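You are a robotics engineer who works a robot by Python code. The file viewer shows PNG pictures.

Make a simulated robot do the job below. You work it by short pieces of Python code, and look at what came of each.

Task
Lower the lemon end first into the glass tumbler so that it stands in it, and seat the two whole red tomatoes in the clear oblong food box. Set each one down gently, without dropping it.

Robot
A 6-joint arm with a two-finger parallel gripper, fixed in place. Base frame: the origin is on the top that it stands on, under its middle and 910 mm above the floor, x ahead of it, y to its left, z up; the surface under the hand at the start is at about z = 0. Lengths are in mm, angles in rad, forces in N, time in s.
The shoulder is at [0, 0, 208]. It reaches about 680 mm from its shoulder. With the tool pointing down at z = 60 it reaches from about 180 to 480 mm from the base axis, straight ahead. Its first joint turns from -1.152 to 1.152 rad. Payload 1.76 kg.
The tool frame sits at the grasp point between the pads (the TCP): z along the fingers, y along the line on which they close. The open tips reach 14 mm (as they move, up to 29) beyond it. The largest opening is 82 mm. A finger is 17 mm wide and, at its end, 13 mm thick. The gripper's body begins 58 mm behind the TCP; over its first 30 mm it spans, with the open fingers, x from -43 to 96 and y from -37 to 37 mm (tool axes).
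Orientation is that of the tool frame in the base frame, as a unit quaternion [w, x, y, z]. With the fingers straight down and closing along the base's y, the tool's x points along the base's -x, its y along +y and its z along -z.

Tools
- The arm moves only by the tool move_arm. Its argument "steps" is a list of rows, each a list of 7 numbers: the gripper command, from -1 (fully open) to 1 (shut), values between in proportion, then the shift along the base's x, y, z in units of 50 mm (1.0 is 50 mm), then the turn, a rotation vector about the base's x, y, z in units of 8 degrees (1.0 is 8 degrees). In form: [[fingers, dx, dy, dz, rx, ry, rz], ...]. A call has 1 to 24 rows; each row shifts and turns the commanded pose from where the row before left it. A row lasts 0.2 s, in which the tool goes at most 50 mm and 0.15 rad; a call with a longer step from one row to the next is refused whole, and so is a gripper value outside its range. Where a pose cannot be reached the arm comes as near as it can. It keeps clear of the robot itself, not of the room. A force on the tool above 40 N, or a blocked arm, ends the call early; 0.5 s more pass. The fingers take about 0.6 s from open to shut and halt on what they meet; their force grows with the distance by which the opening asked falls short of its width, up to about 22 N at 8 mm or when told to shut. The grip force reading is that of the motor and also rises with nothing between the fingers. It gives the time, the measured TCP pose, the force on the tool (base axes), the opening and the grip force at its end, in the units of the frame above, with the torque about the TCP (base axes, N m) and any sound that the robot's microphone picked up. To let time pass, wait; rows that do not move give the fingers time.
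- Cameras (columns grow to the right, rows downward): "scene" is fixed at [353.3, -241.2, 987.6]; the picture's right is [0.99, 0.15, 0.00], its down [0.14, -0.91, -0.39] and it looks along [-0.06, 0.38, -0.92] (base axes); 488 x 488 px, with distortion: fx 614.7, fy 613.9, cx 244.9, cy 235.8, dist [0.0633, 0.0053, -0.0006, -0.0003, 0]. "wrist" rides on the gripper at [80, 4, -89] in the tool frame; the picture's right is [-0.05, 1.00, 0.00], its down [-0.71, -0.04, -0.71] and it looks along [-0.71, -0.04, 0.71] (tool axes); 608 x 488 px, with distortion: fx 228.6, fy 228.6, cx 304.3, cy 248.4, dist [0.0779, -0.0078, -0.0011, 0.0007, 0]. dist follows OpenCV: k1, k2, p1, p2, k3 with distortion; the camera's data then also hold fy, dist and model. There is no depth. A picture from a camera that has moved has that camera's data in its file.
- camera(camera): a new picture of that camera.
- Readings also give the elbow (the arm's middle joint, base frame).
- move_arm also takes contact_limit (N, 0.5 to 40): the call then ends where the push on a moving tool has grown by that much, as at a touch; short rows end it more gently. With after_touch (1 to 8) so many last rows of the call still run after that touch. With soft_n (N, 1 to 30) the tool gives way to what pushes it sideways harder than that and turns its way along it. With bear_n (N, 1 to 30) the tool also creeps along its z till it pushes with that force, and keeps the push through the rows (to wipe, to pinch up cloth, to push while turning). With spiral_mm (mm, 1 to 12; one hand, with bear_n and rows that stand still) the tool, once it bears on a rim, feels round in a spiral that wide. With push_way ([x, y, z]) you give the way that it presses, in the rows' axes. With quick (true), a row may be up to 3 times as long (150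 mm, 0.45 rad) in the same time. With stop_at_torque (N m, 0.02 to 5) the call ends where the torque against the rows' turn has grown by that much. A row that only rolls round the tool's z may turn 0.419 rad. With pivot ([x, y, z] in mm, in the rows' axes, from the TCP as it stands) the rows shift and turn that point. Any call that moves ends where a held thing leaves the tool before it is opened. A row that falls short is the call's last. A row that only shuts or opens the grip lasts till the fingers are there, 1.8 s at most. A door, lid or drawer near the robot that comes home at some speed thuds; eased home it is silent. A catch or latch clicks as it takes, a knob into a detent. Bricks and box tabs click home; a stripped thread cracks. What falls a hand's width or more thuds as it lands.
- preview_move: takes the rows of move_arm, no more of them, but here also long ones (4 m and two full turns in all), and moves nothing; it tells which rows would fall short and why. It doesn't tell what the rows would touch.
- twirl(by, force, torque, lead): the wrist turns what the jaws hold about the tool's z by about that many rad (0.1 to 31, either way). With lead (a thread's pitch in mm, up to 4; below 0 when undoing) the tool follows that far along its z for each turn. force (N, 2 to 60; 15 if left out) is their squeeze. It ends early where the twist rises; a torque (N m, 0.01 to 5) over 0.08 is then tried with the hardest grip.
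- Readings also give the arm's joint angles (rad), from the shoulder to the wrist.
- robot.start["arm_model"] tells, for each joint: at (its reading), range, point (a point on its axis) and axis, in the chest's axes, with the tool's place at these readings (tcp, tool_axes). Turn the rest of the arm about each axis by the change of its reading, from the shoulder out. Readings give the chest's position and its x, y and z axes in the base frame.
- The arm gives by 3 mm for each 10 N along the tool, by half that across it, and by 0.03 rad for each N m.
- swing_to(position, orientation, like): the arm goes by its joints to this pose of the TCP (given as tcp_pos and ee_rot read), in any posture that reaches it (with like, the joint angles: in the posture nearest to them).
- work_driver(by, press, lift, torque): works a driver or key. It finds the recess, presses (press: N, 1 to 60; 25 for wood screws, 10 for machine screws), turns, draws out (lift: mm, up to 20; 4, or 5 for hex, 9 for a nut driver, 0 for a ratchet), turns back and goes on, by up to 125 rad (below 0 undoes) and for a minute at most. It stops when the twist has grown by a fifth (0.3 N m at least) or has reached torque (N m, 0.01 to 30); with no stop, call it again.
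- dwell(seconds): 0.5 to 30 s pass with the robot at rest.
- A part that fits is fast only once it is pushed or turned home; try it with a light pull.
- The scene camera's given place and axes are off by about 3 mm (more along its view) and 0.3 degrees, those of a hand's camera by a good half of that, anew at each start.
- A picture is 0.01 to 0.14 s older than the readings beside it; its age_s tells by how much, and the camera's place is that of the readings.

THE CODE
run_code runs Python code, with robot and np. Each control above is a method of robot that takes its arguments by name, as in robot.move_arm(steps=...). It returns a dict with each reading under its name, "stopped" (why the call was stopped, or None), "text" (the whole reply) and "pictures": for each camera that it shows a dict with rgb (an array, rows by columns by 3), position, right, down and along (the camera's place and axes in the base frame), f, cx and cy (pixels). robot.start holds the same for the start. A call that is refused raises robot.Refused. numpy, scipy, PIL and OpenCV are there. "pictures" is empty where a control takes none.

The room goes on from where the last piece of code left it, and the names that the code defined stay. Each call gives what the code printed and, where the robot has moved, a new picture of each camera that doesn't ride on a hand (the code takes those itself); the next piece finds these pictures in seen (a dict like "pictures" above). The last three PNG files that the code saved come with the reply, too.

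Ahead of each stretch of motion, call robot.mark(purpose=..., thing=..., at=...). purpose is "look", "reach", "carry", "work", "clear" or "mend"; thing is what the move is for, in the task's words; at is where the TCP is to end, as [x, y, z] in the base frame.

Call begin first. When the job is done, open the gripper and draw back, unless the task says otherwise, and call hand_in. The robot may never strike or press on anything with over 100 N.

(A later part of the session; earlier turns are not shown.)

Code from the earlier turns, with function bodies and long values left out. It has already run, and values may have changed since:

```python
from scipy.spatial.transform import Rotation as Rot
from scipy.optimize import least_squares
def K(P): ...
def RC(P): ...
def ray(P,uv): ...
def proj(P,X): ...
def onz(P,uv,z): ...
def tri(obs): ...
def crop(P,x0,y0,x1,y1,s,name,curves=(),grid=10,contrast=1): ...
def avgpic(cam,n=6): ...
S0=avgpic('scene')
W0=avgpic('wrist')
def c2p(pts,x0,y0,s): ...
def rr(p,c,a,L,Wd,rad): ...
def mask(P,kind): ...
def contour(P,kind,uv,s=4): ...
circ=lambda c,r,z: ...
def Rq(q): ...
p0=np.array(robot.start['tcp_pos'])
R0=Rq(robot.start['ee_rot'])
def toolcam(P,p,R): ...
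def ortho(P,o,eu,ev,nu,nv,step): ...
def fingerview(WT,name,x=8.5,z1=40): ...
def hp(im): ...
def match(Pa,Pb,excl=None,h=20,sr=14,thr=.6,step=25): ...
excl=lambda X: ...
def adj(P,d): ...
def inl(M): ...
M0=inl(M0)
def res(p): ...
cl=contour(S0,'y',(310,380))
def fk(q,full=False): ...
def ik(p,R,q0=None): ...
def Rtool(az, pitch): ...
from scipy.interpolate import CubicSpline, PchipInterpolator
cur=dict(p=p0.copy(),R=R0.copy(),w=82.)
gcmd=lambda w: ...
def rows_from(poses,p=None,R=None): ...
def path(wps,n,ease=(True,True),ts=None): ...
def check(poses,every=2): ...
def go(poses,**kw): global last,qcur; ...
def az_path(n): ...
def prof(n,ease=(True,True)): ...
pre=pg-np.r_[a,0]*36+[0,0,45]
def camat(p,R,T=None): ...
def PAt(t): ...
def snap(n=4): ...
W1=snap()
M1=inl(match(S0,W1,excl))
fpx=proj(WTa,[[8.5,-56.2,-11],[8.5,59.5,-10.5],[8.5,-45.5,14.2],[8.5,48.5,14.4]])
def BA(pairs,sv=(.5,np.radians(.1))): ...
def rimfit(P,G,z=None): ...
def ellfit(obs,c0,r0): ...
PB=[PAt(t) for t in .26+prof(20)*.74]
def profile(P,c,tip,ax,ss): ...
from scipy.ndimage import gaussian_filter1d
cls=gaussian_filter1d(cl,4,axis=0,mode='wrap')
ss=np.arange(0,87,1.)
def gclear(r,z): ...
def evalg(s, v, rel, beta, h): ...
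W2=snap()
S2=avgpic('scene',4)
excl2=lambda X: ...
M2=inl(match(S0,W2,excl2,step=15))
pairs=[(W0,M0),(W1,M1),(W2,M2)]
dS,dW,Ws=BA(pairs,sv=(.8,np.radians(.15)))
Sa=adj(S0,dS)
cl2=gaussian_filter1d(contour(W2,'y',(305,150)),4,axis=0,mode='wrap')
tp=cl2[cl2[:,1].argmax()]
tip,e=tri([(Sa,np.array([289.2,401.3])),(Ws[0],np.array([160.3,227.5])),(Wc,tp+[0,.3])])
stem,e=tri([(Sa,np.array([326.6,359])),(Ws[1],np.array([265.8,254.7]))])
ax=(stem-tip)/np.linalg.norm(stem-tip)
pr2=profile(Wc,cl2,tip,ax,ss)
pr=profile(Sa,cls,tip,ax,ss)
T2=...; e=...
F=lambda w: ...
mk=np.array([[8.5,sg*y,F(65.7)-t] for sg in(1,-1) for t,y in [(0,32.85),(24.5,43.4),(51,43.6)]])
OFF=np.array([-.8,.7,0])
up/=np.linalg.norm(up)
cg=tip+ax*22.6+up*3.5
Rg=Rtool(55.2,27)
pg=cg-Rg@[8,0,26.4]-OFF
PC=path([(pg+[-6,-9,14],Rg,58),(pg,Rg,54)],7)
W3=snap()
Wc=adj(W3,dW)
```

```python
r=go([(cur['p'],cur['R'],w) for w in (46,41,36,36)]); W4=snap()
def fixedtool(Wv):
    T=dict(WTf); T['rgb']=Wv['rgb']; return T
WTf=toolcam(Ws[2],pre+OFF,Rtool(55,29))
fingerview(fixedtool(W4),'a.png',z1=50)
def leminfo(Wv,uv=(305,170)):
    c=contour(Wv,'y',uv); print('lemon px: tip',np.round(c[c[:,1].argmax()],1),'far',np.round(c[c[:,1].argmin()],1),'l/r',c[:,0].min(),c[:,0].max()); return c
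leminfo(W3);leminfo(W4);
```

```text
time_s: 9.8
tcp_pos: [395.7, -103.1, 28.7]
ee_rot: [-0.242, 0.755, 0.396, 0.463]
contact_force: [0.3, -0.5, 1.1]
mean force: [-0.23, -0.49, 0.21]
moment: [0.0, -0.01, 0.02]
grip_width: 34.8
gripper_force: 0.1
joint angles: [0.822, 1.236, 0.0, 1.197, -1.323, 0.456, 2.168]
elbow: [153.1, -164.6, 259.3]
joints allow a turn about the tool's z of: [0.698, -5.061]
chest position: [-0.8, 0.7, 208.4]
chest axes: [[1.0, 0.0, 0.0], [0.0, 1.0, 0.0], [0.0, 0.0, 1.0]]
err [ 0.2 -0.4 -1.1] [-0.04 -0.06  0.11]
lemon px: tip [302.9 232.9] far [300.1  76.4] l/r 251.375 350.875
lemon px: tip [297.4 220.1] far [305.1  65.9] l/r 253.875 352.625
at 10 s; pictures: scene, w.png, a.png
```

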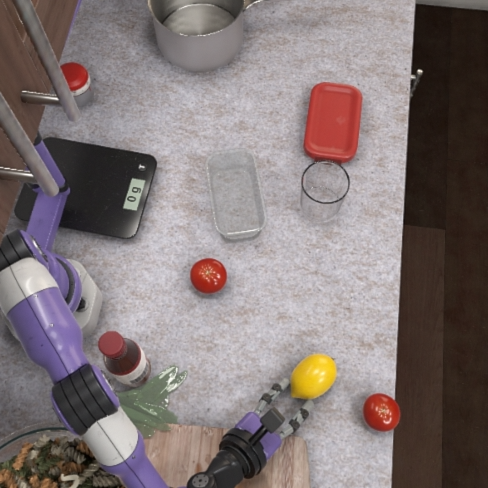

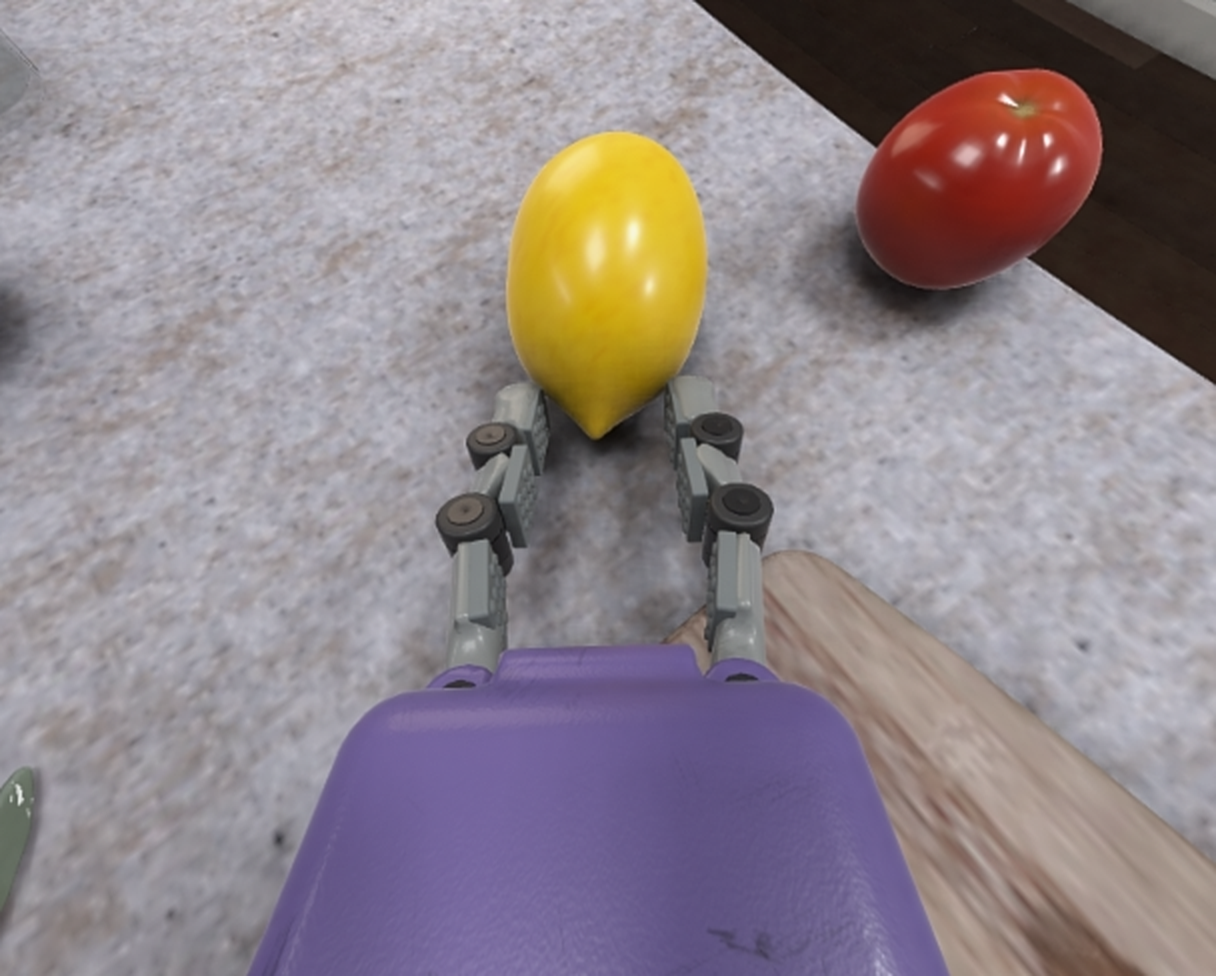

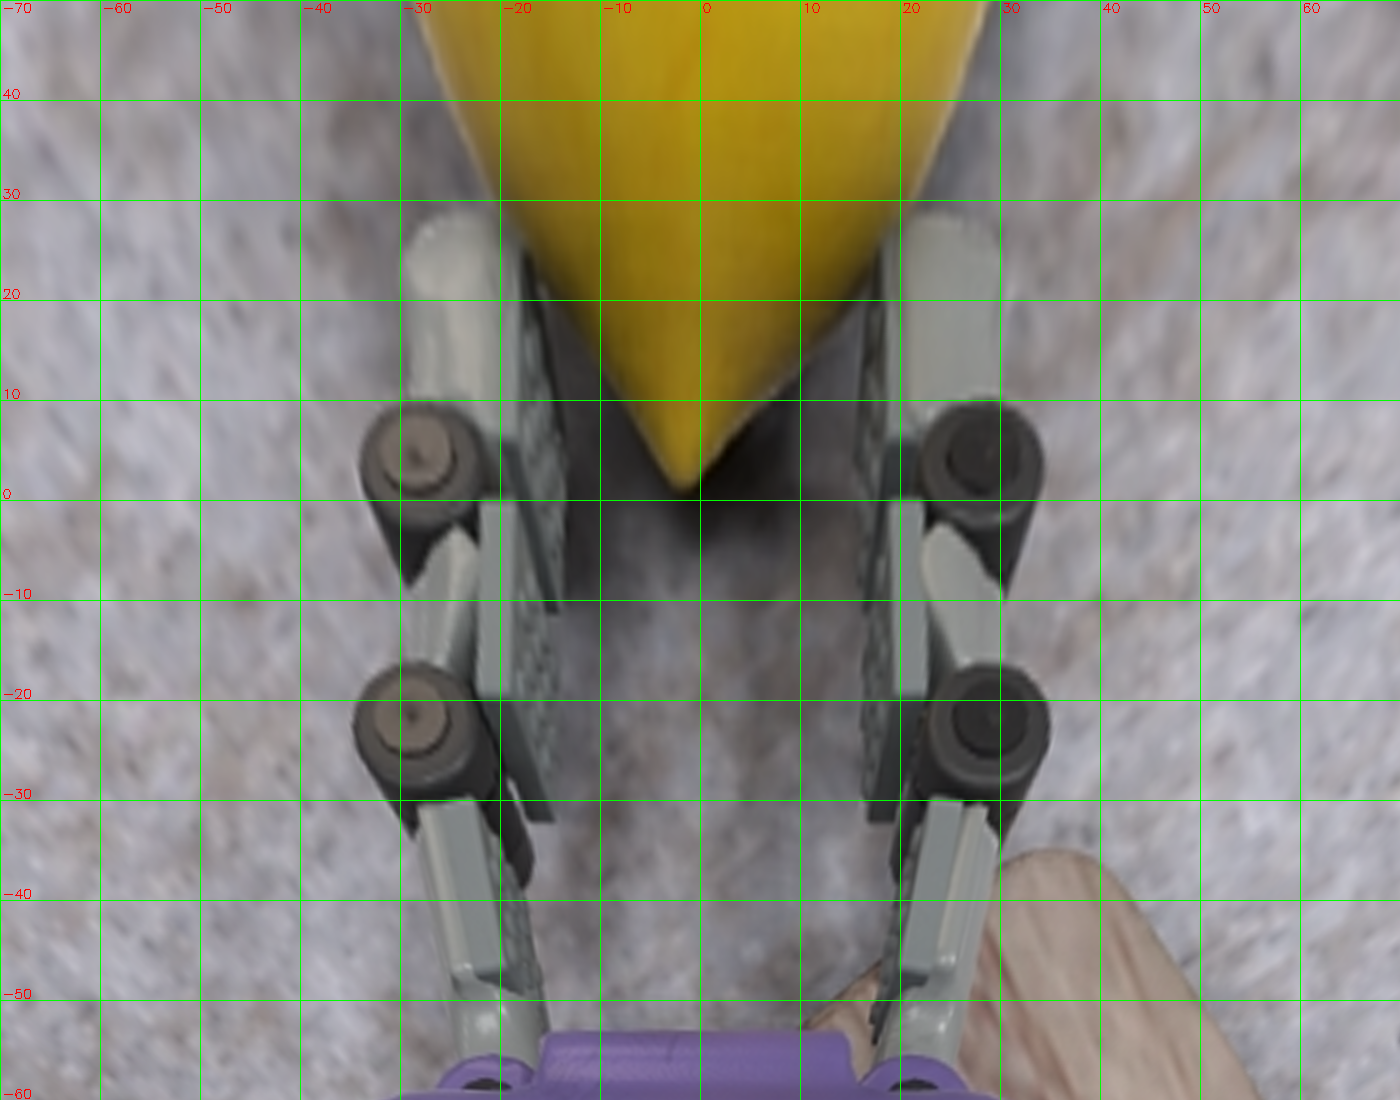

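```python
S4=adj(avgpic('scene',4),dS)
M3=inl(match(S0,W3,excl2,step=15)); M4=inl(match(S0,W4,excl2,step=15)); print(len(M3),len(M4))
pairs=[(W0,M0),(W1,M1),(W2,M2),(W3,M3),(W4,M4)]
dS,dW,Ws=BA(pairs,sv=(.8,np.radians(.15))); Sa=adj(S0,dS); S4=dict(Sa,rgb=S4['rgb'])
# joint fit of a body of revolution to the silhouettes
kn=np.array([0,3,7,11,15,19,23,27,32,38,45,52,59,65,70,75,79,82,84.3,85.6]); sd=np.linspace(0,85.6,215)
def sil_res(P,c,tip,ax,rfun,e=1.):
    d=ray(P,c);o=P['position']-tip
    u=np.cross([0,0,1.],ax);u/=np.linalg.norm(u);v=np.cross(ax,u);Mx=np.array([ax,u,v/e])
    o=Mx@o;d=d@Mx.T;d/=np.linalg.norm(d,axis=1)[:,None]
    t0=d@(np.array([43,0,0])-o); X=o+d[:,None,:]*(t0[:,None]+np.arange(-36,36,.5))[...,None]
    s=X[...,0];rho=np.hypot(X[...,1],X[...,2]); sc=np.clip(s,0,85.6)
    dist=(rho-rfun(sc))/np.sqrt(1+rfun(sc,1)**2)+np.abs(s-sc)
    return dist.min(1)
def axv(az,el): return np.array([np.cos(el)*np.cos(az),np.cos(el)*np.sin(az),np.sin(el)])
sm=lambda c,n=90:gaussian_filter1d(c,3,axis=0,mode='wrap')[::max(1,len(c)//n)]
c1_=sm(contour(W1,'y',(245,255))); c1_=c1_[(c1_[:,0]>232)|(c1_[:,1]>261)]
obs=[(Sa,sm(cl)),(Ws[1],c1_),(Ws[2],sm(contour(W2,'y',(305,150)),150)),(Ws[3],sm(contour(W3,'y',(305,150)),200))]
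def res(p):
    rf=PchipInterpolator(kn,np.r_[.5,p[7:],1.])
    return np.concatenate([(sil_res(P,c,p[:3],axv(p[3],p[4]),rf,p[5])-(p[6] if i<2 else 0))*(.6 if i<2 else 1) for i,(P,c) in enumerate(obs)])
r0=np.interp(kn,[0,12,16,20,24,30,38,50,62,68,74,80,85.6],[.5,13.7,18.1,21.3,23.7,26,27.6,28.2,26.3,23.9,19.9,12.8,1])[1:-1]
r=least_squares(res,np.r_[tip,np.radians([55,12.4]),1,0,r0],loss='soft_l1',f_scale=.3,diff_step=None,x_scale=np.r_[1,1,1,.02,.02,.02,1,np.ones(len(r0))],max_nfev=40)
print(np.round(r.x[:3],1),np.degrees(r.x[3:5]),r.x[5:7],np.std(r.fun))
rf=PchipInterpolator(kn,np.r_[.5,r.x[7:],1.]); ecc=r.x[5]
for s in list(range(18,36))+list(range(58,72,2)): print(s,round(2*float(rf(s)),1),round(float(rf(s,1)),2),end=' | ')
c4=sm(contour(W4,'y',(305,150)),200); c4=c4[(c4[:,1]<184)|(c4[:,1]>200)]
obs4=[(S4,sm(contour(S4,'y',(313,376)))),(Ws[4],c4)]
r4=least_squares(lambda p:np.concatenate([sil_res(P,c,p[:3],axv(p[3],p[4]),rf,ecc) for P,c in obs4]),np.r_[tip+ax*7,np.radians([50,12])],loss='soft_l1',f_scale=.3)
print();print(np.round(r4.x[:3],1),np.degrees(r4.x[3:]),np.std(r4.fun))
```

```text
161 160
[-2.7  4.4  3.2] [-0.51 -0.   -0.07]
[-0.5  0.9 -0.8] [ 0.09 -0.03  0.03]
[0.4 0.3 0.3] [ 0.07 -0.1   0.04]
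[-0.6  0.2  0.4] [ 0.03 -0.12  0.01]
[0.8 0.4 0.3] [ 0.02  0.   -0.01]
[-0.4 -0.2 -0.5] [-0.02  0.1  -0.01]
[-0.4 -0.3 -0.5] [-0.01  0.09 -0.  ]
rms 0.10719655980804872 [0.93482155 0.0212172 ]
[397.4 -96.8  14.3] [53.6972268  15.56380419] [1.00813394 0.11226552] 0.3008837795653534
18 39.7 0.85 | 19 41.3 0.76 | 20 42.8 0.7 | 21 44.1 0.65 | 22 45.4 0.59 | 23 46.5 0.53 | 24 47.5 0.48 | 25 48.4 0.44 | 26 49.3 0.41 | 27 50.1 0.38 | 28 50.8 0.37 | 29 51.5 0.35 | 30 52.2 0.32 | 31 52.8 0.27 | 32 53.3 0.22 | 33 53.7 0.2 | 34 54.1 0.18 | 35 54.4 0.16 | 58 54.5 -0.21 | 60 53.6 -0.25 | 62 52.5 -0.32 | 64 51.1 -0.37 | 66 49.6 -0.42 | 68 47.7 -0.51 | 70 45.5 -0.6 | 
[398.8 -89.1  16.1] [47.57445013 13.35460505] 0.3871723933119608
at 10 s; pictures: none, as the robot has not moved
```

```python
ss=np.arange(0,85.7,.8); rl=rf(ss)
FP=np.array([(0,5.5),(.7,8.5),(2.2,11.2),(4.2,12.4),(6.7,12.5),(10,12.3),(13.7,12),(18.7,11.9)]+[(25-6.2*np.cos(t),10.6+6.2*np.sin(t)) for t in np.linspace(0,np.pi,13)])-[1.7,0]
for v,rel in((0,41),(3,39),(6,37)):
  for s in (23,24,24.5,25,25.5,26,27,28,30,32):
    best=min(((evalg(s,v,rel,b,h),b,h) for b in (0,5,10,15) for h in np.arange(-10,8,1.)),key=lambda x:(x[0][3]<1,x[0][4],-x[0][2]))
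    print(v,s,np.round(best[0],2),best[1:])
crop(S4,280,345,345,415,14,'a.png')
```

```text
0 23 [46.48  0.43 -4.13  2.06  4.   72.75] (5, np.float64(2.0))
0 24 [47.5   0.39 -5.84  6.47  6.   71.9 ] (0, np.float64(0.0))
0 24.5 [47.97  0.37 -6.45  5.47  7.   71.4 ] (0, np.float64(1.0))
0 25 [48.42  0.36 -6.08  5.47  9.5  70.9 ] (0, np.float64(-1.0))
0 25.5 [48.86  0.34 -5.98  4.28 11.5  70.26] (5, np.float64(0.0))
0 26 [49.27  0.33 -6.21  4.47 14.   69.9 ] (0, np.float64(-2.0))
0 27 [50.06  0.31 -5.16  2.33 20.   68.76] (5, np.float64(-6.0))
0 28 [50.81  0.29 -5.56  1.24 21.5  67.77] (5, np.float64(-7.0))
0 30 [52.19  0.25 -7.55  5.67 23.5  65.78] (5, np.float64(-1.0))
0 32 [53.29  0.18 -7.06  1.89 27.   63.78] (5, np.float64(-6.0))
3 23 [46.1   0.45 -2.46  1.5   3.   72.64] (10, np.float64(3.0))
3 24 [47.12  0.41 -4.59  4.14  5.5  72.01] (5, np.float64(3.0))
3 24.5 [47.59  0.39 -6.39  5.47  6.5  71.4 ] (0, np.float64(2.0))
3 25 [48.05  0.38 -6.26  4.47  7.5  70.9 ] (0, np.float64(1.0))
3 25.5 [48.49  0.36 -5.83  2.47 10.5  70.4 ] (0, np.float64(-1.0))
3 26 [48.91  0.35 -5.78  5.43 12.5  70.02] (5, np.float64(0.0))
3 27 [49.7   0.33 -5.44  5.88 18.   68.7 ] (10, np.float64(-1.0))
3 28 [50.45  0.32 -5.22  1.71 21.   67.72] (10, np.float64(-5.0))
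3 30 [51.85  0.28 -6.65  2.08 23.   66.04] (5, np.float64(-3.0))
3 32 [52.95  0.22 -7.11  4.01 26.5  63.78] (10, np.float64(-2.0))
6 23 [44.91  0.51 -0.83  1.71  1.5  72.58] (15, np.float64(3.0))
6 24 [45.96  0.48 -2.53  3.63  3.   72.18] (10, np.float64(4.0))
6 24.5 [46.44  0.46 -3.84  3.72  3.5  71.69] (10, np.float64(4.0))
6 25 [46.91  0.45 -4.42  2.8   4.5  71.19] (10, np.float64(5.0))
6 25.5 [47.36  0.43 -5.68  6.26  6.5  70.78] (5, np.float64(4.0))
6 26 [47.79  0.42 -5.95  1.47  9.   69.9 ] (0, np.float64(1.0))
6 27 [48.6   0.4  -5.75  3.35 12.5  69.29] (5, np.float64(1.0))
6 28 [49.37  0.39 -5.61  1.26 16.   68.29] (5, np.float64(-1.0))
6 30 [50.79  0.35 -5.72  1.41 22.5  66.27] (10, np.float64(-2.0))
6 32 [51.96  0.29 -6.07  1.8  25.   63.89] (15, np.float64(-2.0))
at 10 s; pictures: a.png
```

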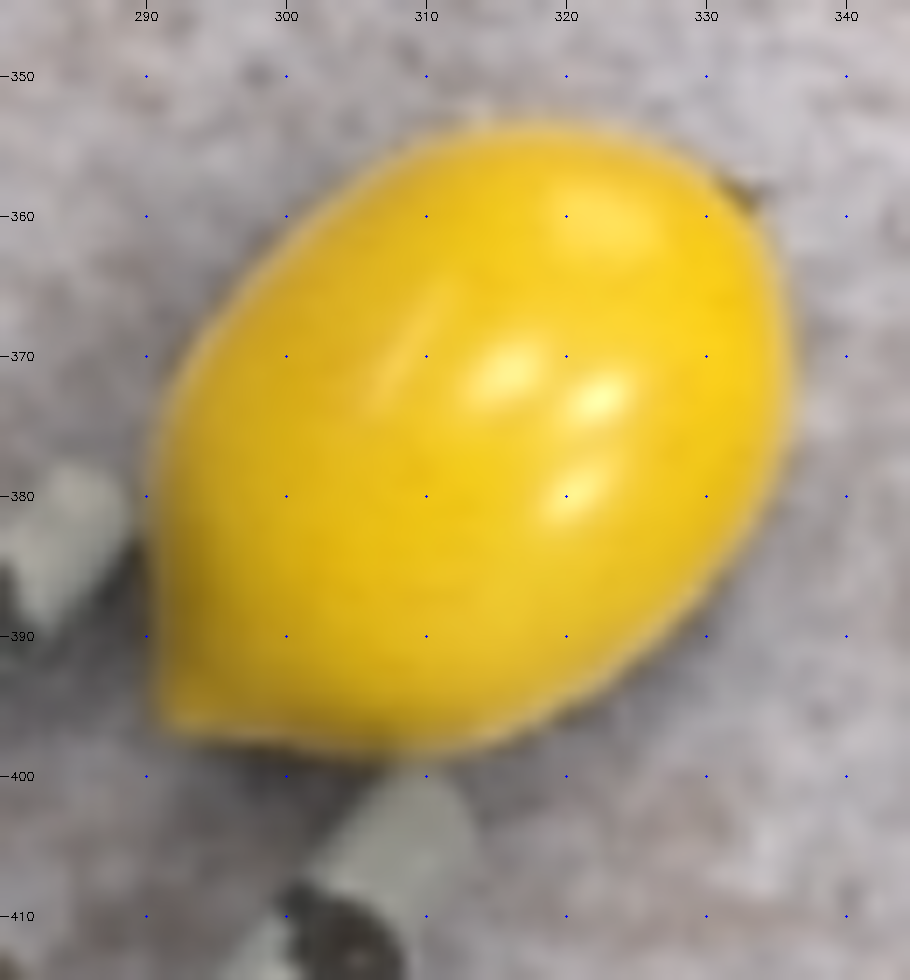

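```python
tipn,e=tri([(S4,np.array([291.4,396.6])),(Ws[4],np.array([297.9,220.2]))]); print(tipn,e)
tipo,e=tri([(Sa,np.array([289.2,401.3])),(Ws[3],np.array([303.2,233.0])),(Ws[0],np.array([160.3,227.5]))]); print(tipo,e)
tipn=onz(Ws[4],[(297.9,220.2)],tipo[2])[0]; stemn=onz(S4,[(332.6,358.3)],35)[0]
axn=(stemn-tipn)/np.linalg.norm(stemn-tipn); azn=np.degrees(np.arctan2(axn[1],axn[0])); print(tipn,stemn,np.linalg.norm(stemn-tipn),azn)
upn=np.array([0,0,1.])-axn*axn[2]; upn/=np.linalg.norm(upn)
WTf=toolcam(Ws[0],p0+OFF*0,R0)
def toolpose(Wc,T):
    R=RC(Wc).T@RC(T); return Wc['position']-R@T['position'],R
d=ray(WTf,fpx); X=WTf['position']+d*((8.5-WTf['position'][0])/d[:,0])[:,None]; print(X); WTf['position']=WTf['position']-[0,X[:2,1].mean(),0]
pt,Rt=toolpose(Ws[4],WTf); print('true tool vs cmd',pt-cur['p'],np.degrees(Rot.from_matrix(Rt@cur['R'].T).as_rotvec()))
cc=pt+Rt@[8.2,0,25.6]-tipo; print('first contact s,v',cc@ax,cc@up)
off=pt-cur['p']
Rg=Rtool(azn,27); cg=tipn+axn*25.7+upn*3; pg=cg-Rg@[8.2,0,25.3]-off; print(pg,pg-cur['p'])
robot.mark(purpose='mend',thing='lemon',at=[float(x) for x in pg])
PD=[(cur['p'],cur['R'],56)]+[(p,R,56) for p,R,_ in path([(pg,Rg,56)],4)]
r=go(PD); W5=snap(); leminfo(W5); fingerview(fixedtool(W5),'a.png',z1=50)
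```

```text
[399.95122908 -89.88938701  15.49123824] [array([-0.06, -0.01]), array([ 0.17, -0.01])]
[397.79262113 -97.73544323  16.52222428] [array([0.19, 0.2 ]), array([-0.19, -1.02]), array([-0.24, -0.31])]
[399.63878943 -90.26282109  16.52222428] [455.23561793 -26.60060739  35.        ] 86.51770331823047 48.868972353735714
[[  8.5        -57.19814031 -11.16973684]
 [  8.5         58.13296185 -10.7388171 ]
 [  8.5        -46.52118961  13.95629377]
 [  8.5         47.18050458  14.08614062]]
true tool vs cmd [-0.94319343 -0.20404632 -0.97878628] [0.10353524 0.01433346 0.13045696]
first contact s,v 21.722973975608305 3.458811132539688
[399.39871466 -91.41369869  30.10030394] [ 3.91114876 11.25355275  0.27247071]
time_s: 11.7
tcp_pos: [399.6, -91.4, 29.1]
ee_rot: [-0.214, 0.777, 0.352, 0.476]
contact_force: [0.6, 0.5, -0.4]
moment: [0.0, 0.01, -0.03]
grip_width: 56.1
gripper_force: 0.1
joint angles: [0.794, 1.122, 0.0, 1.445, -1.201, 0.304, 2.068]
elbow: [151.5, -153.9, 282.5]
joints allow a turn about the tool's z of: [0.873, -5.061]
chest position: [-0.8, 0.7, 208.4]
chest axes: [[1.0, 0.0, 0.0], [0.0, 1.0, 0.0], [0.0, 0.0, 1.0]]
err [ 0.2  0.  -1. ] [-0.16 -0.06 -0.22]
lemon px: tip [301.9 242.1] far [298.1  86.9] l/r 249.875 349.875
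at 12 s; pictures: scene, w.png, a.png
```

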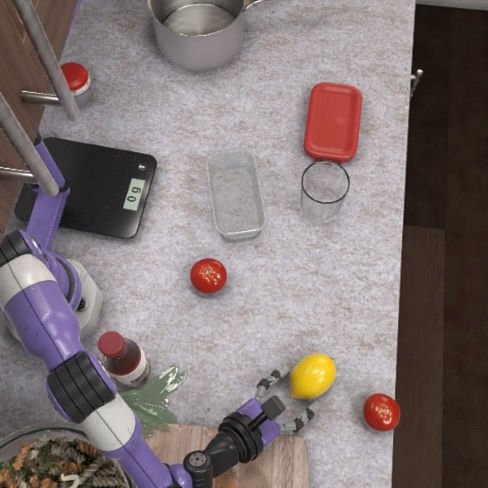

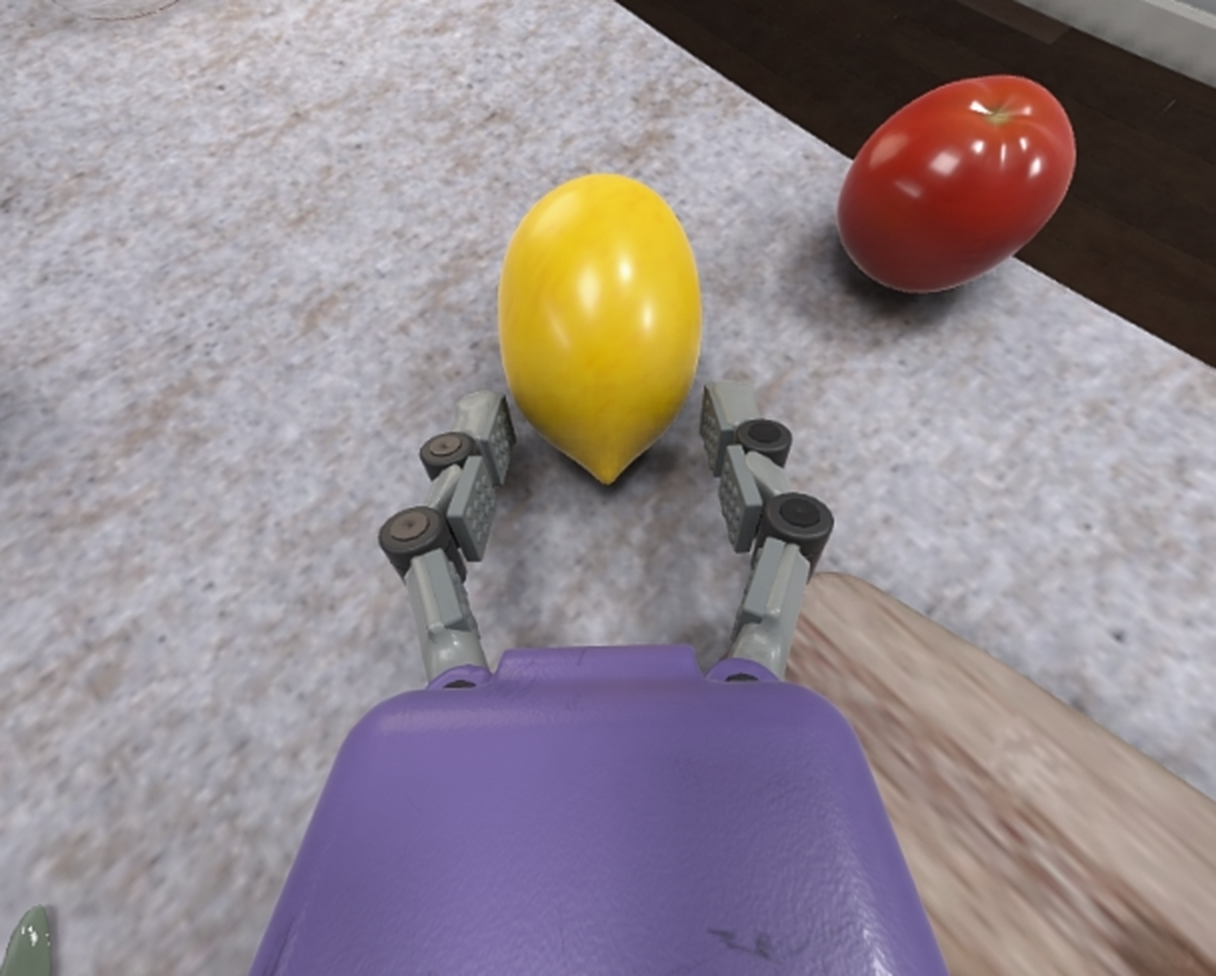

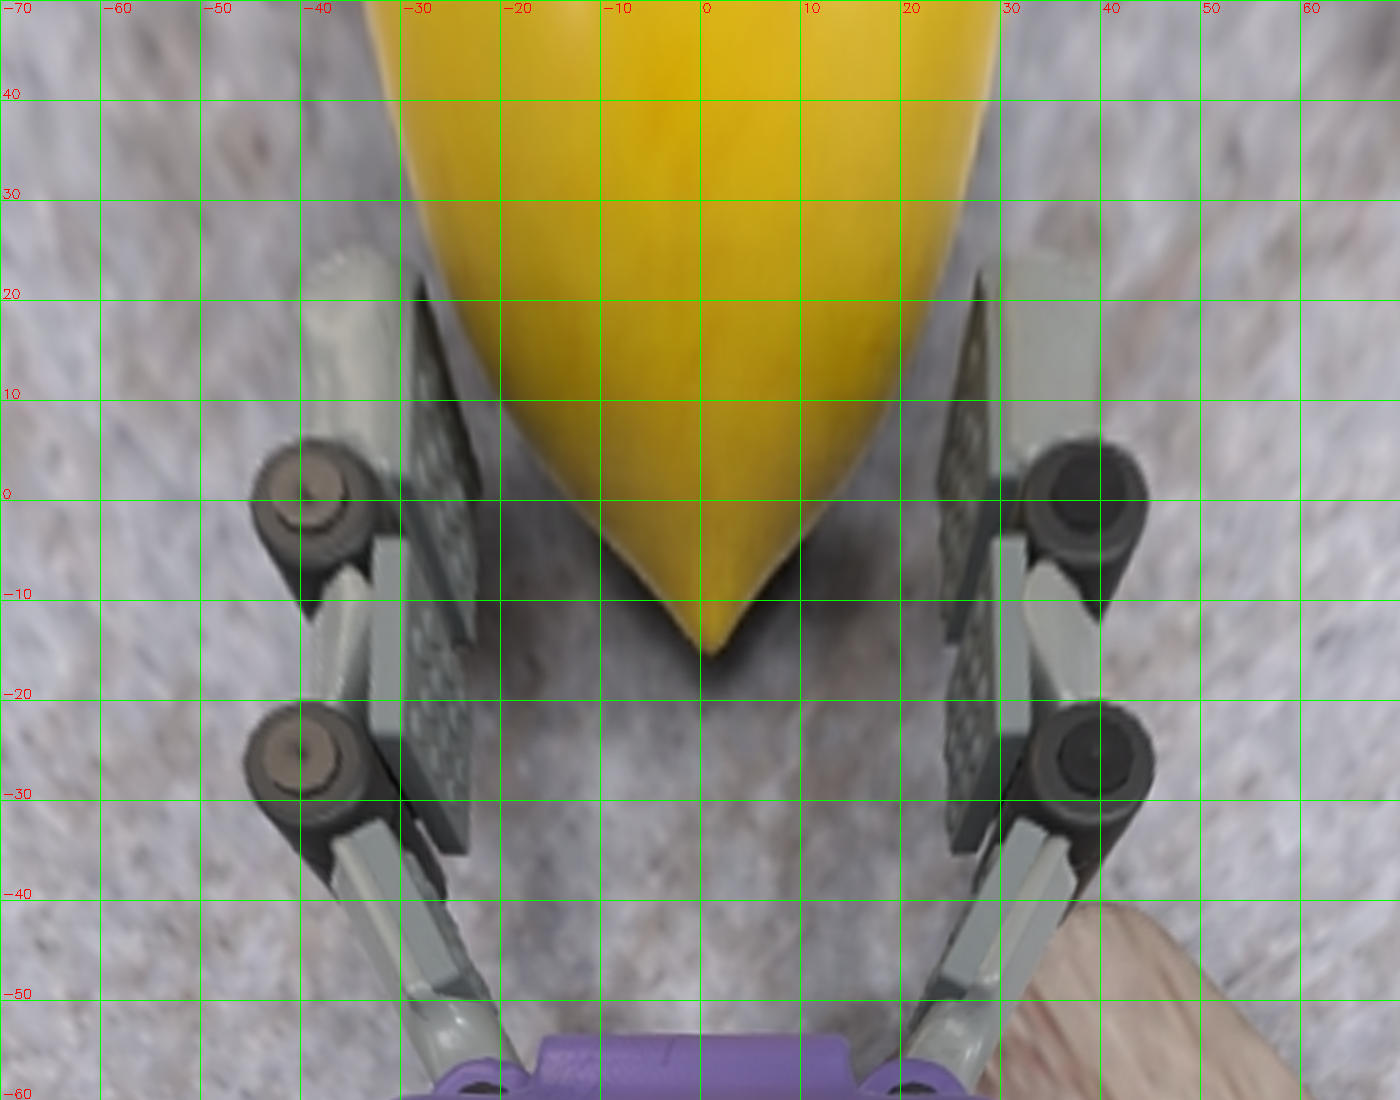

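```python
def lemtool(Wv,x0,S=None,uvS=None,cut=(184,200)):
    T=fixedtool(Wv); c=sm(contour(Wv,'y',(302,190)),200); c=c[(c[:,1]<cut[0])|(c[:,1]>cut[1])]
    ob=[(T,c)]
    r=least_squares(lambda p:np.concatenate([sil_res(P,c,p[:3],axv(p[3],p[4]),rf,1.) for P,c in ob]),x0,loss='soft_l1',f_scale=.3,x_scale=[1,1,1,.02,.02])
    A=axv(*r.x[3:]); cc=np.array([8.2,0,25.3])-r.x[:3]; V=np.cross([0,1,0],A)
    print('lemon in tool: tip',np.round(r.x[:3],1),'axis',np.round(A,3),'rel',round(np.degrees(np.arctan2(A[0],A[2])),1),'corner s,v',round(cc@A,1),round(cc@V,1),'centre',np.round(r.x[:3]+48*A,1),'rms',round(np.std(r.fun),2)); return r.x
L3=lemtool(W3,np.r_[-10,0,8,0,np.radians(50)]);L5=lemtool(W5,L3)
r=go([(cur['p'],cur['R'],w) for w in (52.5,49,45.5,45.5,45.5)]); W6=snap(); leminfo(W5);leminfo(W6); L6=lemtool(W6,L5); fingerview(fixedtool(W6),'a.png',z1=50)
```

```text
lemon in tool: tip [-9.8 -0.8 11.6] axis [0.674 0.026 0.738] rel 42.4 corner s,v 22.3 4.0 centre [22.6  0.5 47. ] rms 0.33
lemon in tool: tip [-12.4  -0.6   6.4] axis [0.662 0.002 0.75 ] rel 41.4 corner s,v 27.8 2.9 centre [19.4 -0.4 42.4] rms 0.36
time_s: 13.3
tcp_pos: [399.5, -91.4, 29.1]
ee_rot: [-0.214, 0.777, 0.352, 0.476]
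contact_force: [0.4, 0.0, 0.3]
mean force: [-0.12, -0.14, 0.07]
moment: [-0.02, 0.01, -0.05]
grip_width: 47.5
gripper_force: 5.2
joint angles: [0.794, 1.122, 0.0, 1.445, -1.201, 0.304, 2.068]
elbow: [151.5, -153.9, 282.5]
joints allow a turn about the tool's z of: [0.873, -5.061]
chest position: [-0.8, 0.7, 208.4]
chest axes: [[1.0, 0.0, 0.0], [0.0, 1.0, 0.0], [0.0, 0.0, 1.0]]
err [ 0.1  0.  -1. ] [-0.16 -0.06 -0.22]
lemon px: tip [301.9 242.1] far [298.1  86.9] l/r 249.875 349.875
lemon px: tip [304.6 241.1] far [299.4  85.9] l/r 252.375 349.625
lemon in tool: tip [-19.9  -0.7  15.7] axis [0.788 0.018 0.615] rel 52.0 corner s,v 28.1 9.8 centre [17.9  0.1 45.3] rms 0.5
at 13 s; pictures: scene, w.png, a.png
```

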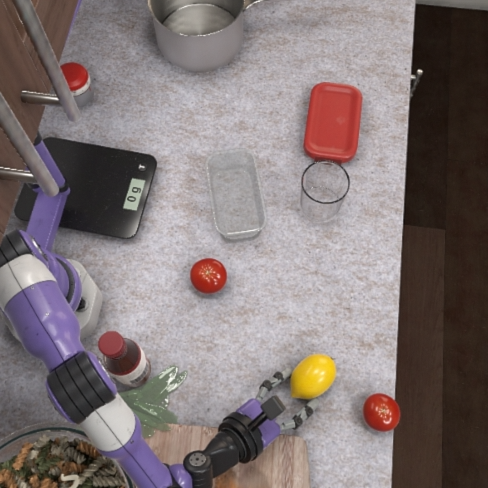

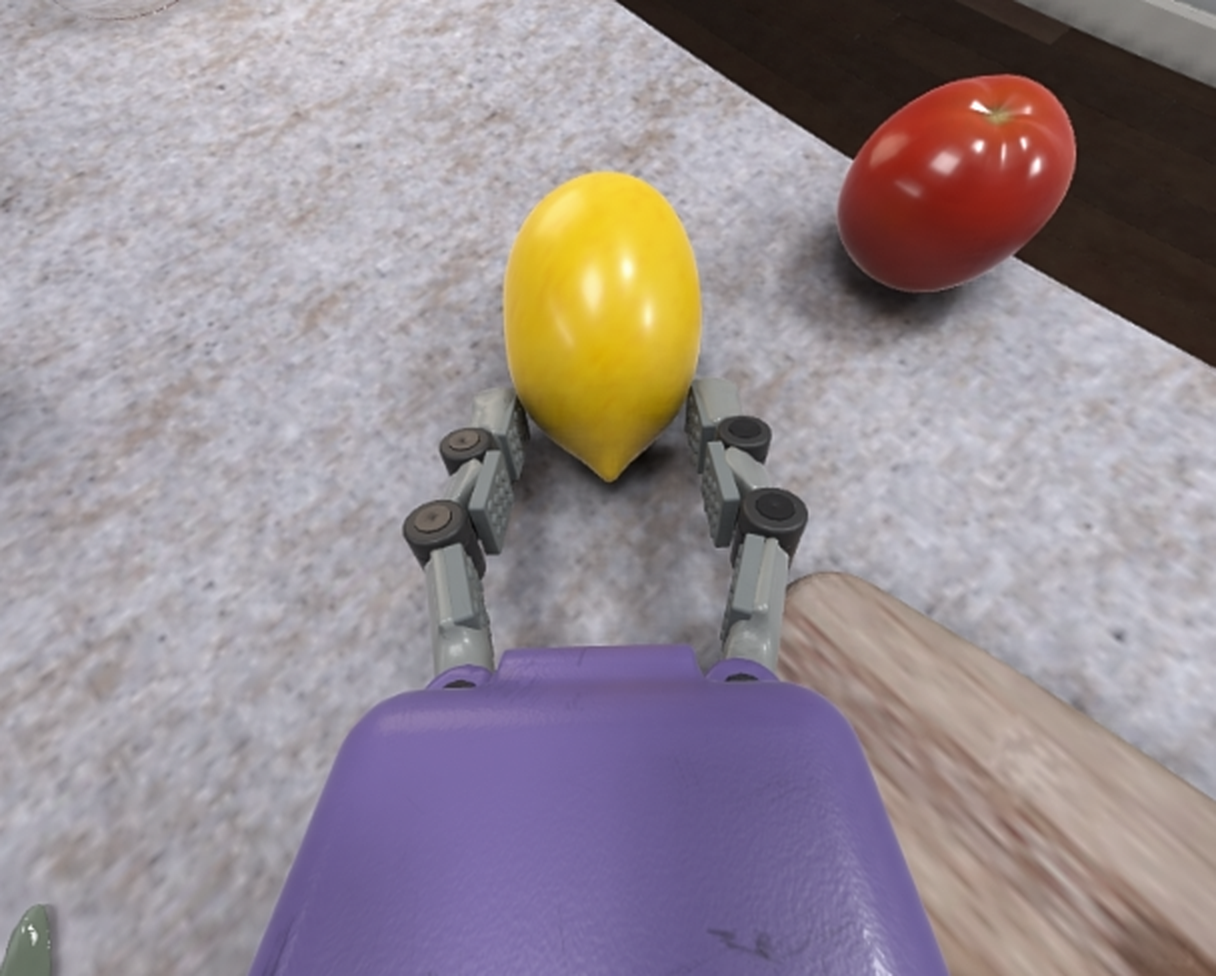

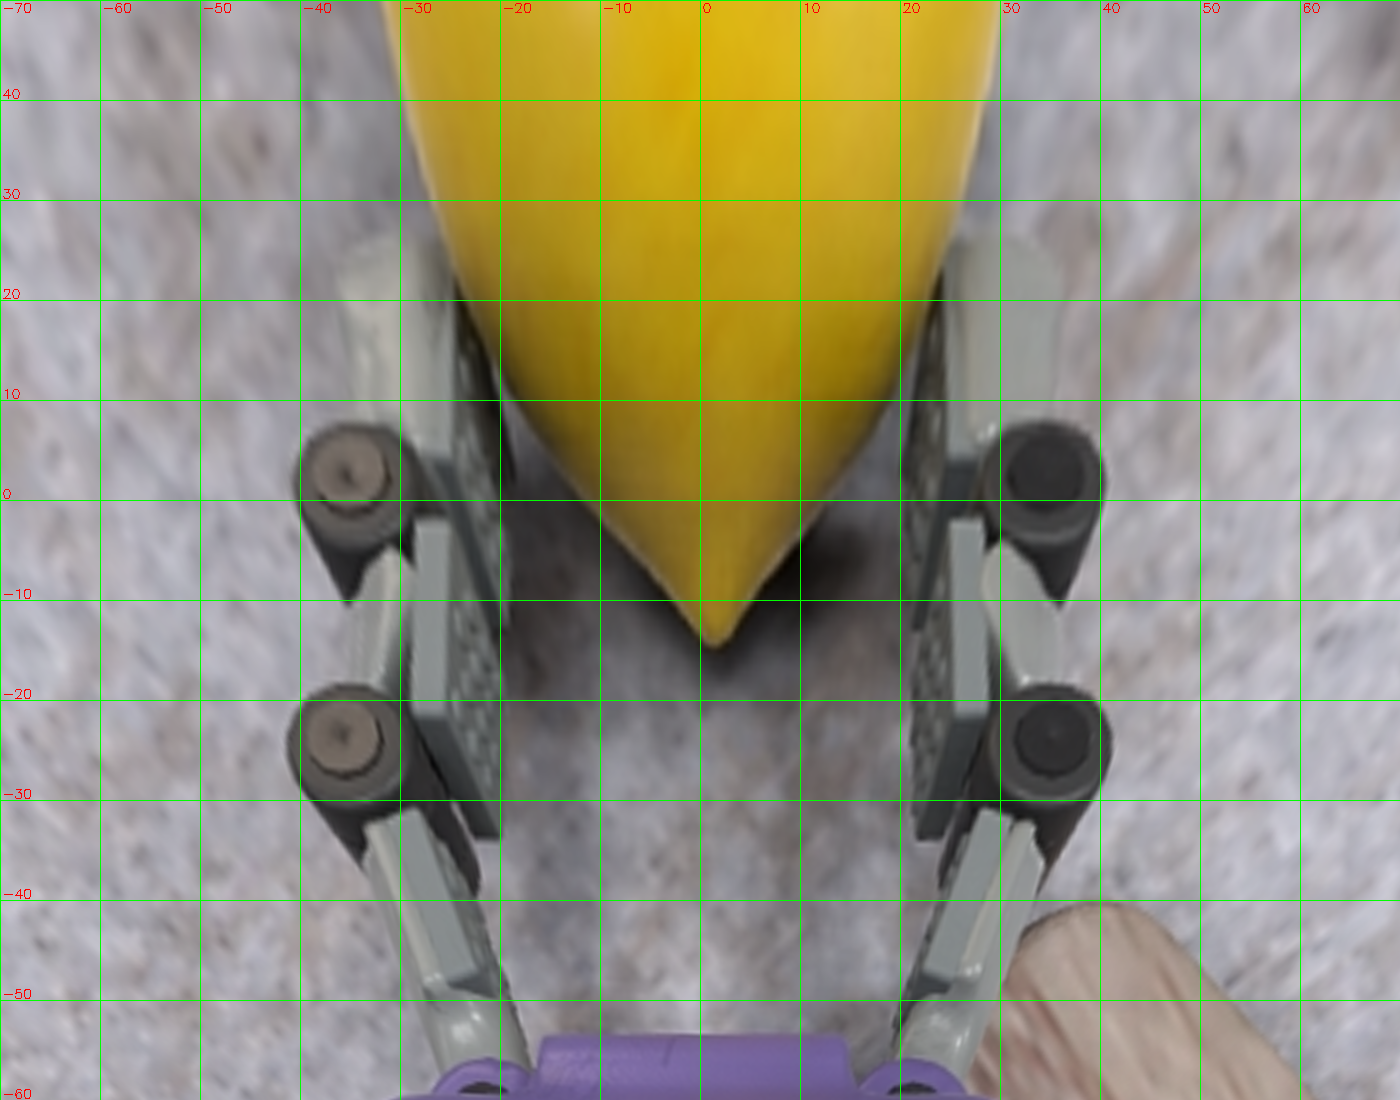

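```python
r=go([(cur['p'],cur['R'],w) for w in (41.5,41.5,41.5)]); W7=snap(); leminfo(W6);leminfo(W7); fingerview(fixedtool(W7),'a.png',z1=50)
```

```text
time_s: 14.9
tcp_pos: [399.5, -91.5, 29.2]
ee_rot: [-0.214, 0.776, 0.353, 0.476]
contact_force: [0.5, 0.1, 0.5]
mean force: [0.15, 0.06, 0.24]
moment: [-0.02, -0.03, 0.03]
grip_width: 47.0
gripper_force: 12.2
joint angles: [0.794, 1.122, 0.0, 1.445, -1.201, 0.304, 2.066]
elbow: [151.5, -153.9, 282.5]
joints allow a turn about the tool's z of: [0.873, -5.061]
chest position: [-0.8, 0.7, 208.4]
chest axes: [[1.0, 0.0, 0.0], [0.0, 1.0, 0.0], [0.0, 0.0, 1.0]]
err [ 0.1 -0.1 -0.9] [-0.19 -0.14 -0.09]
lemon px: tip [304.6 241.1] far [299.4  85.9] l/r 252.375 349.625
lemon px: tip [304.6 240.9] far [298.6  86.1] l/r 253.375 348.875
at 15 s; pictures: scene, w.png, a.png
```

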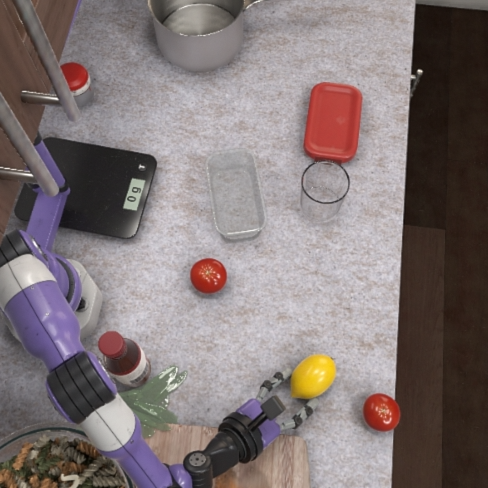

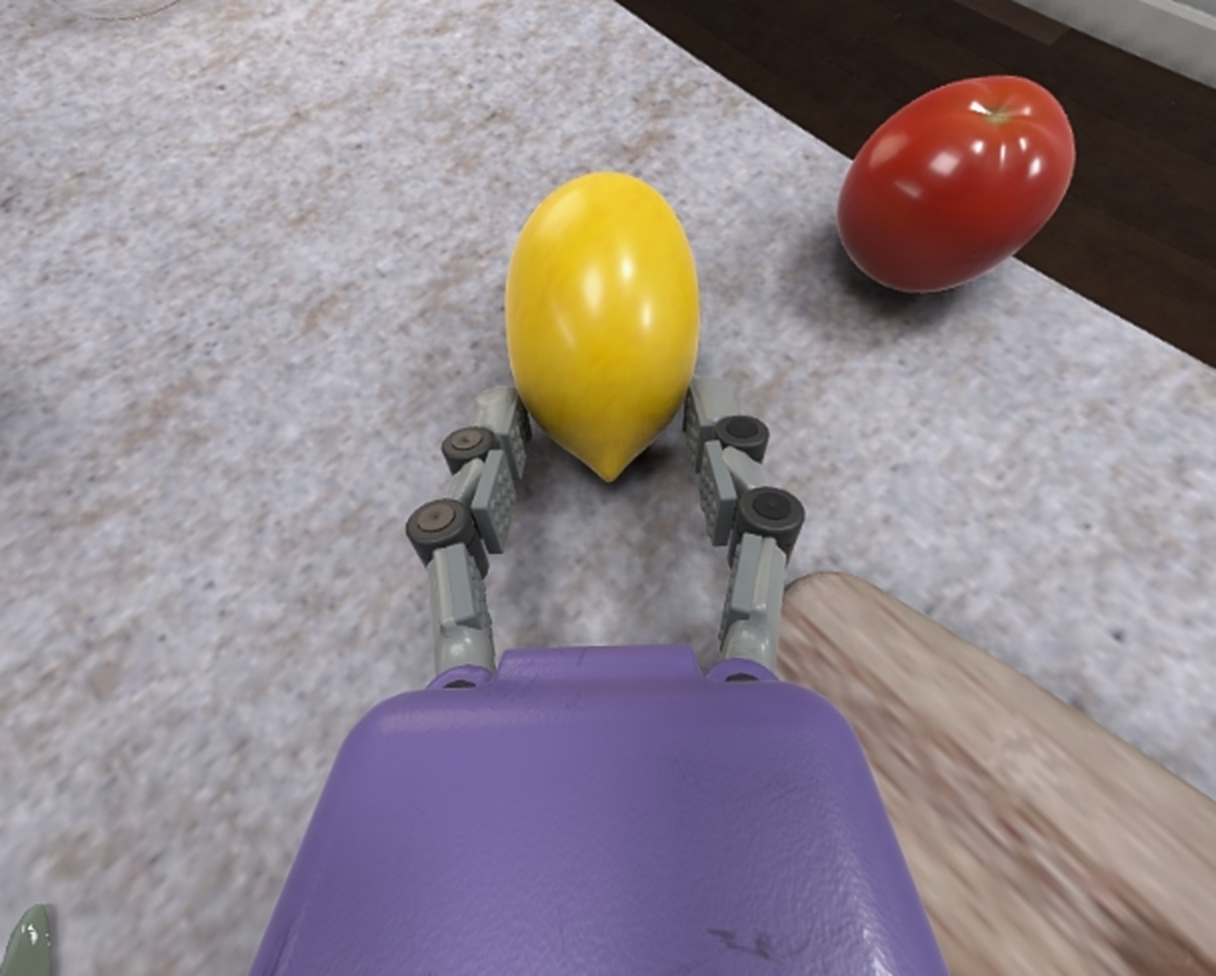

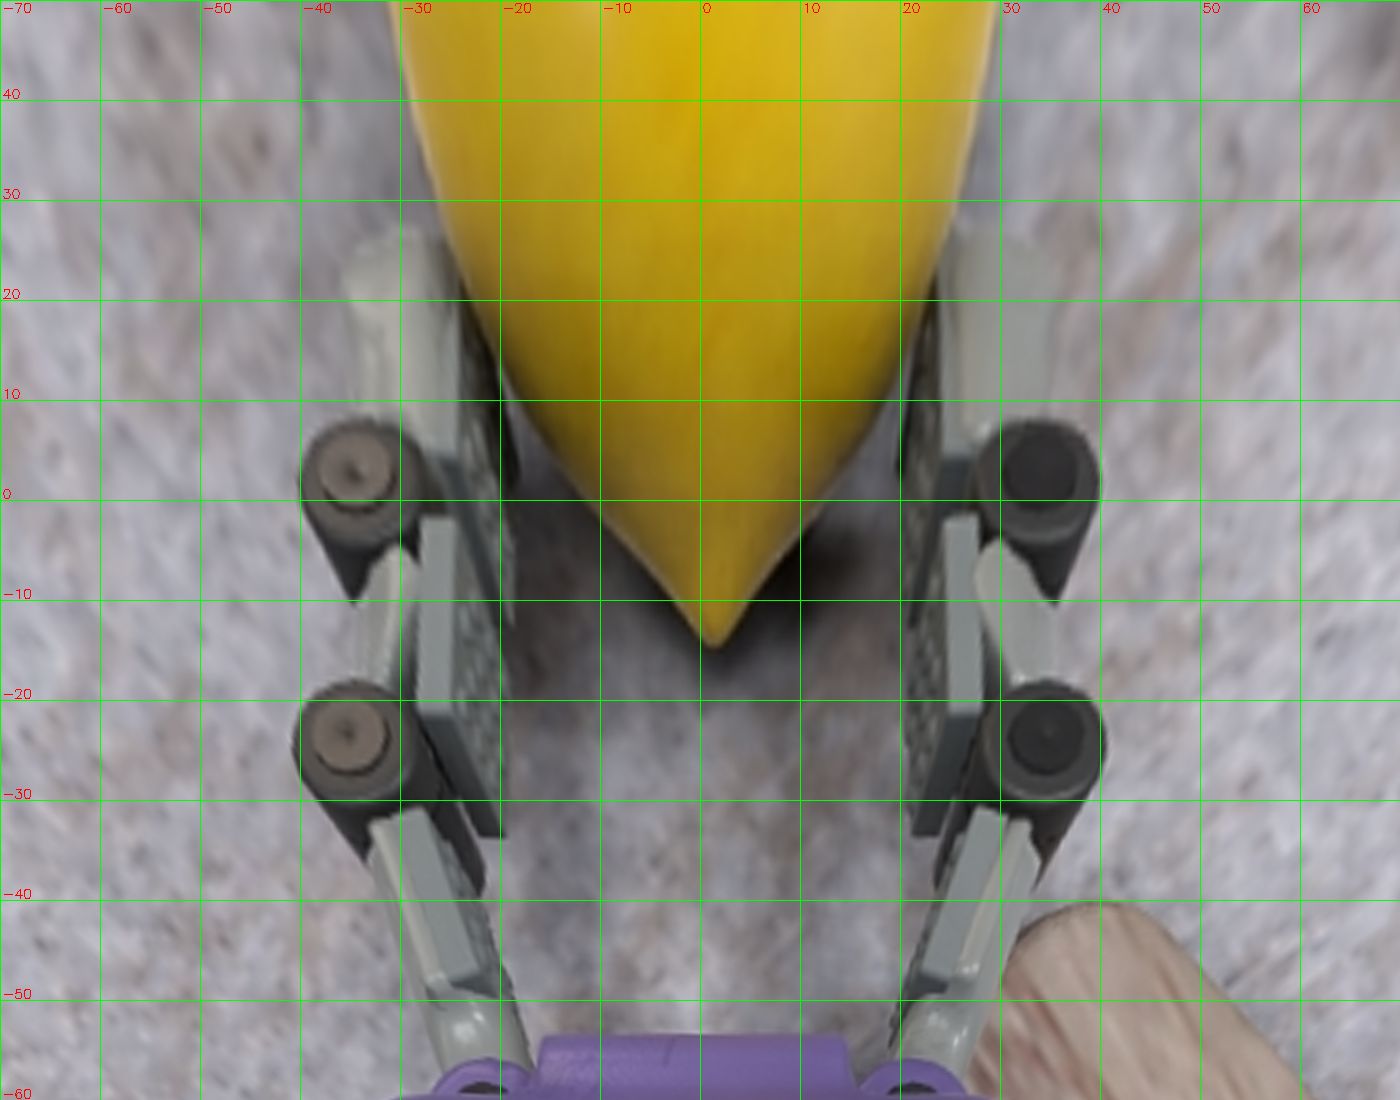

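```python
CT=np.array([8.2,0,25.3])
def at_corner(c,R): return np.asarray(c,float)-R@CT
c0=cur['p']+cur['R']@CT
robot.mark(purpose='carry',thing='lemon',at=[400.,243.,100.])
R1=Rtool(azn,33)
PE=[(cur['p'],cur['R'],38)]+[(p,R,38) for p,R,_ in path([(at_corner(c0+[0,0,13],R1),R1,38)],6)]
r=go(PE); W8=snap(); leminfo(W7);leminfo(W8)
```

```text
time_s: 16.7
tcp_pos: [400.9, -89.6, 45.7]
ee_rot: [-0.199, 0.799, 0.364, 0.435]
contact_force: [-0.4, -0.5, -1.6]
moment: [-0.09, 0.02, 0.02]
grip_width: 46.5
gripper_force: 20.4
joint angles: [0.757, 0.998, 0.0, 1.497, -1.117, 0.363, 2.121]
elbow: [149.5, -144.7, 313.3]
joints allow a turn about the tool's z of: [0.873, -5.061]
chest position: [-0.8, 0.7, 208.4]
chest axes: [[1.0, 0.0, 0.0], [0.0, 1.0, 0.0], [0.0, 0.0, 1.0]]
err [ 1.1  1.4 -0.1] [ 0.17 -0.05  0.16]
lemon px: tip [304.6 240.9] far [298.6  86.1] l/r 253.375 348.875
lemon px: tip [304.1 240.1] far [299.4  86.1] l/r 254.125 348.375
at 17 s; pictures: scene, w.png
```

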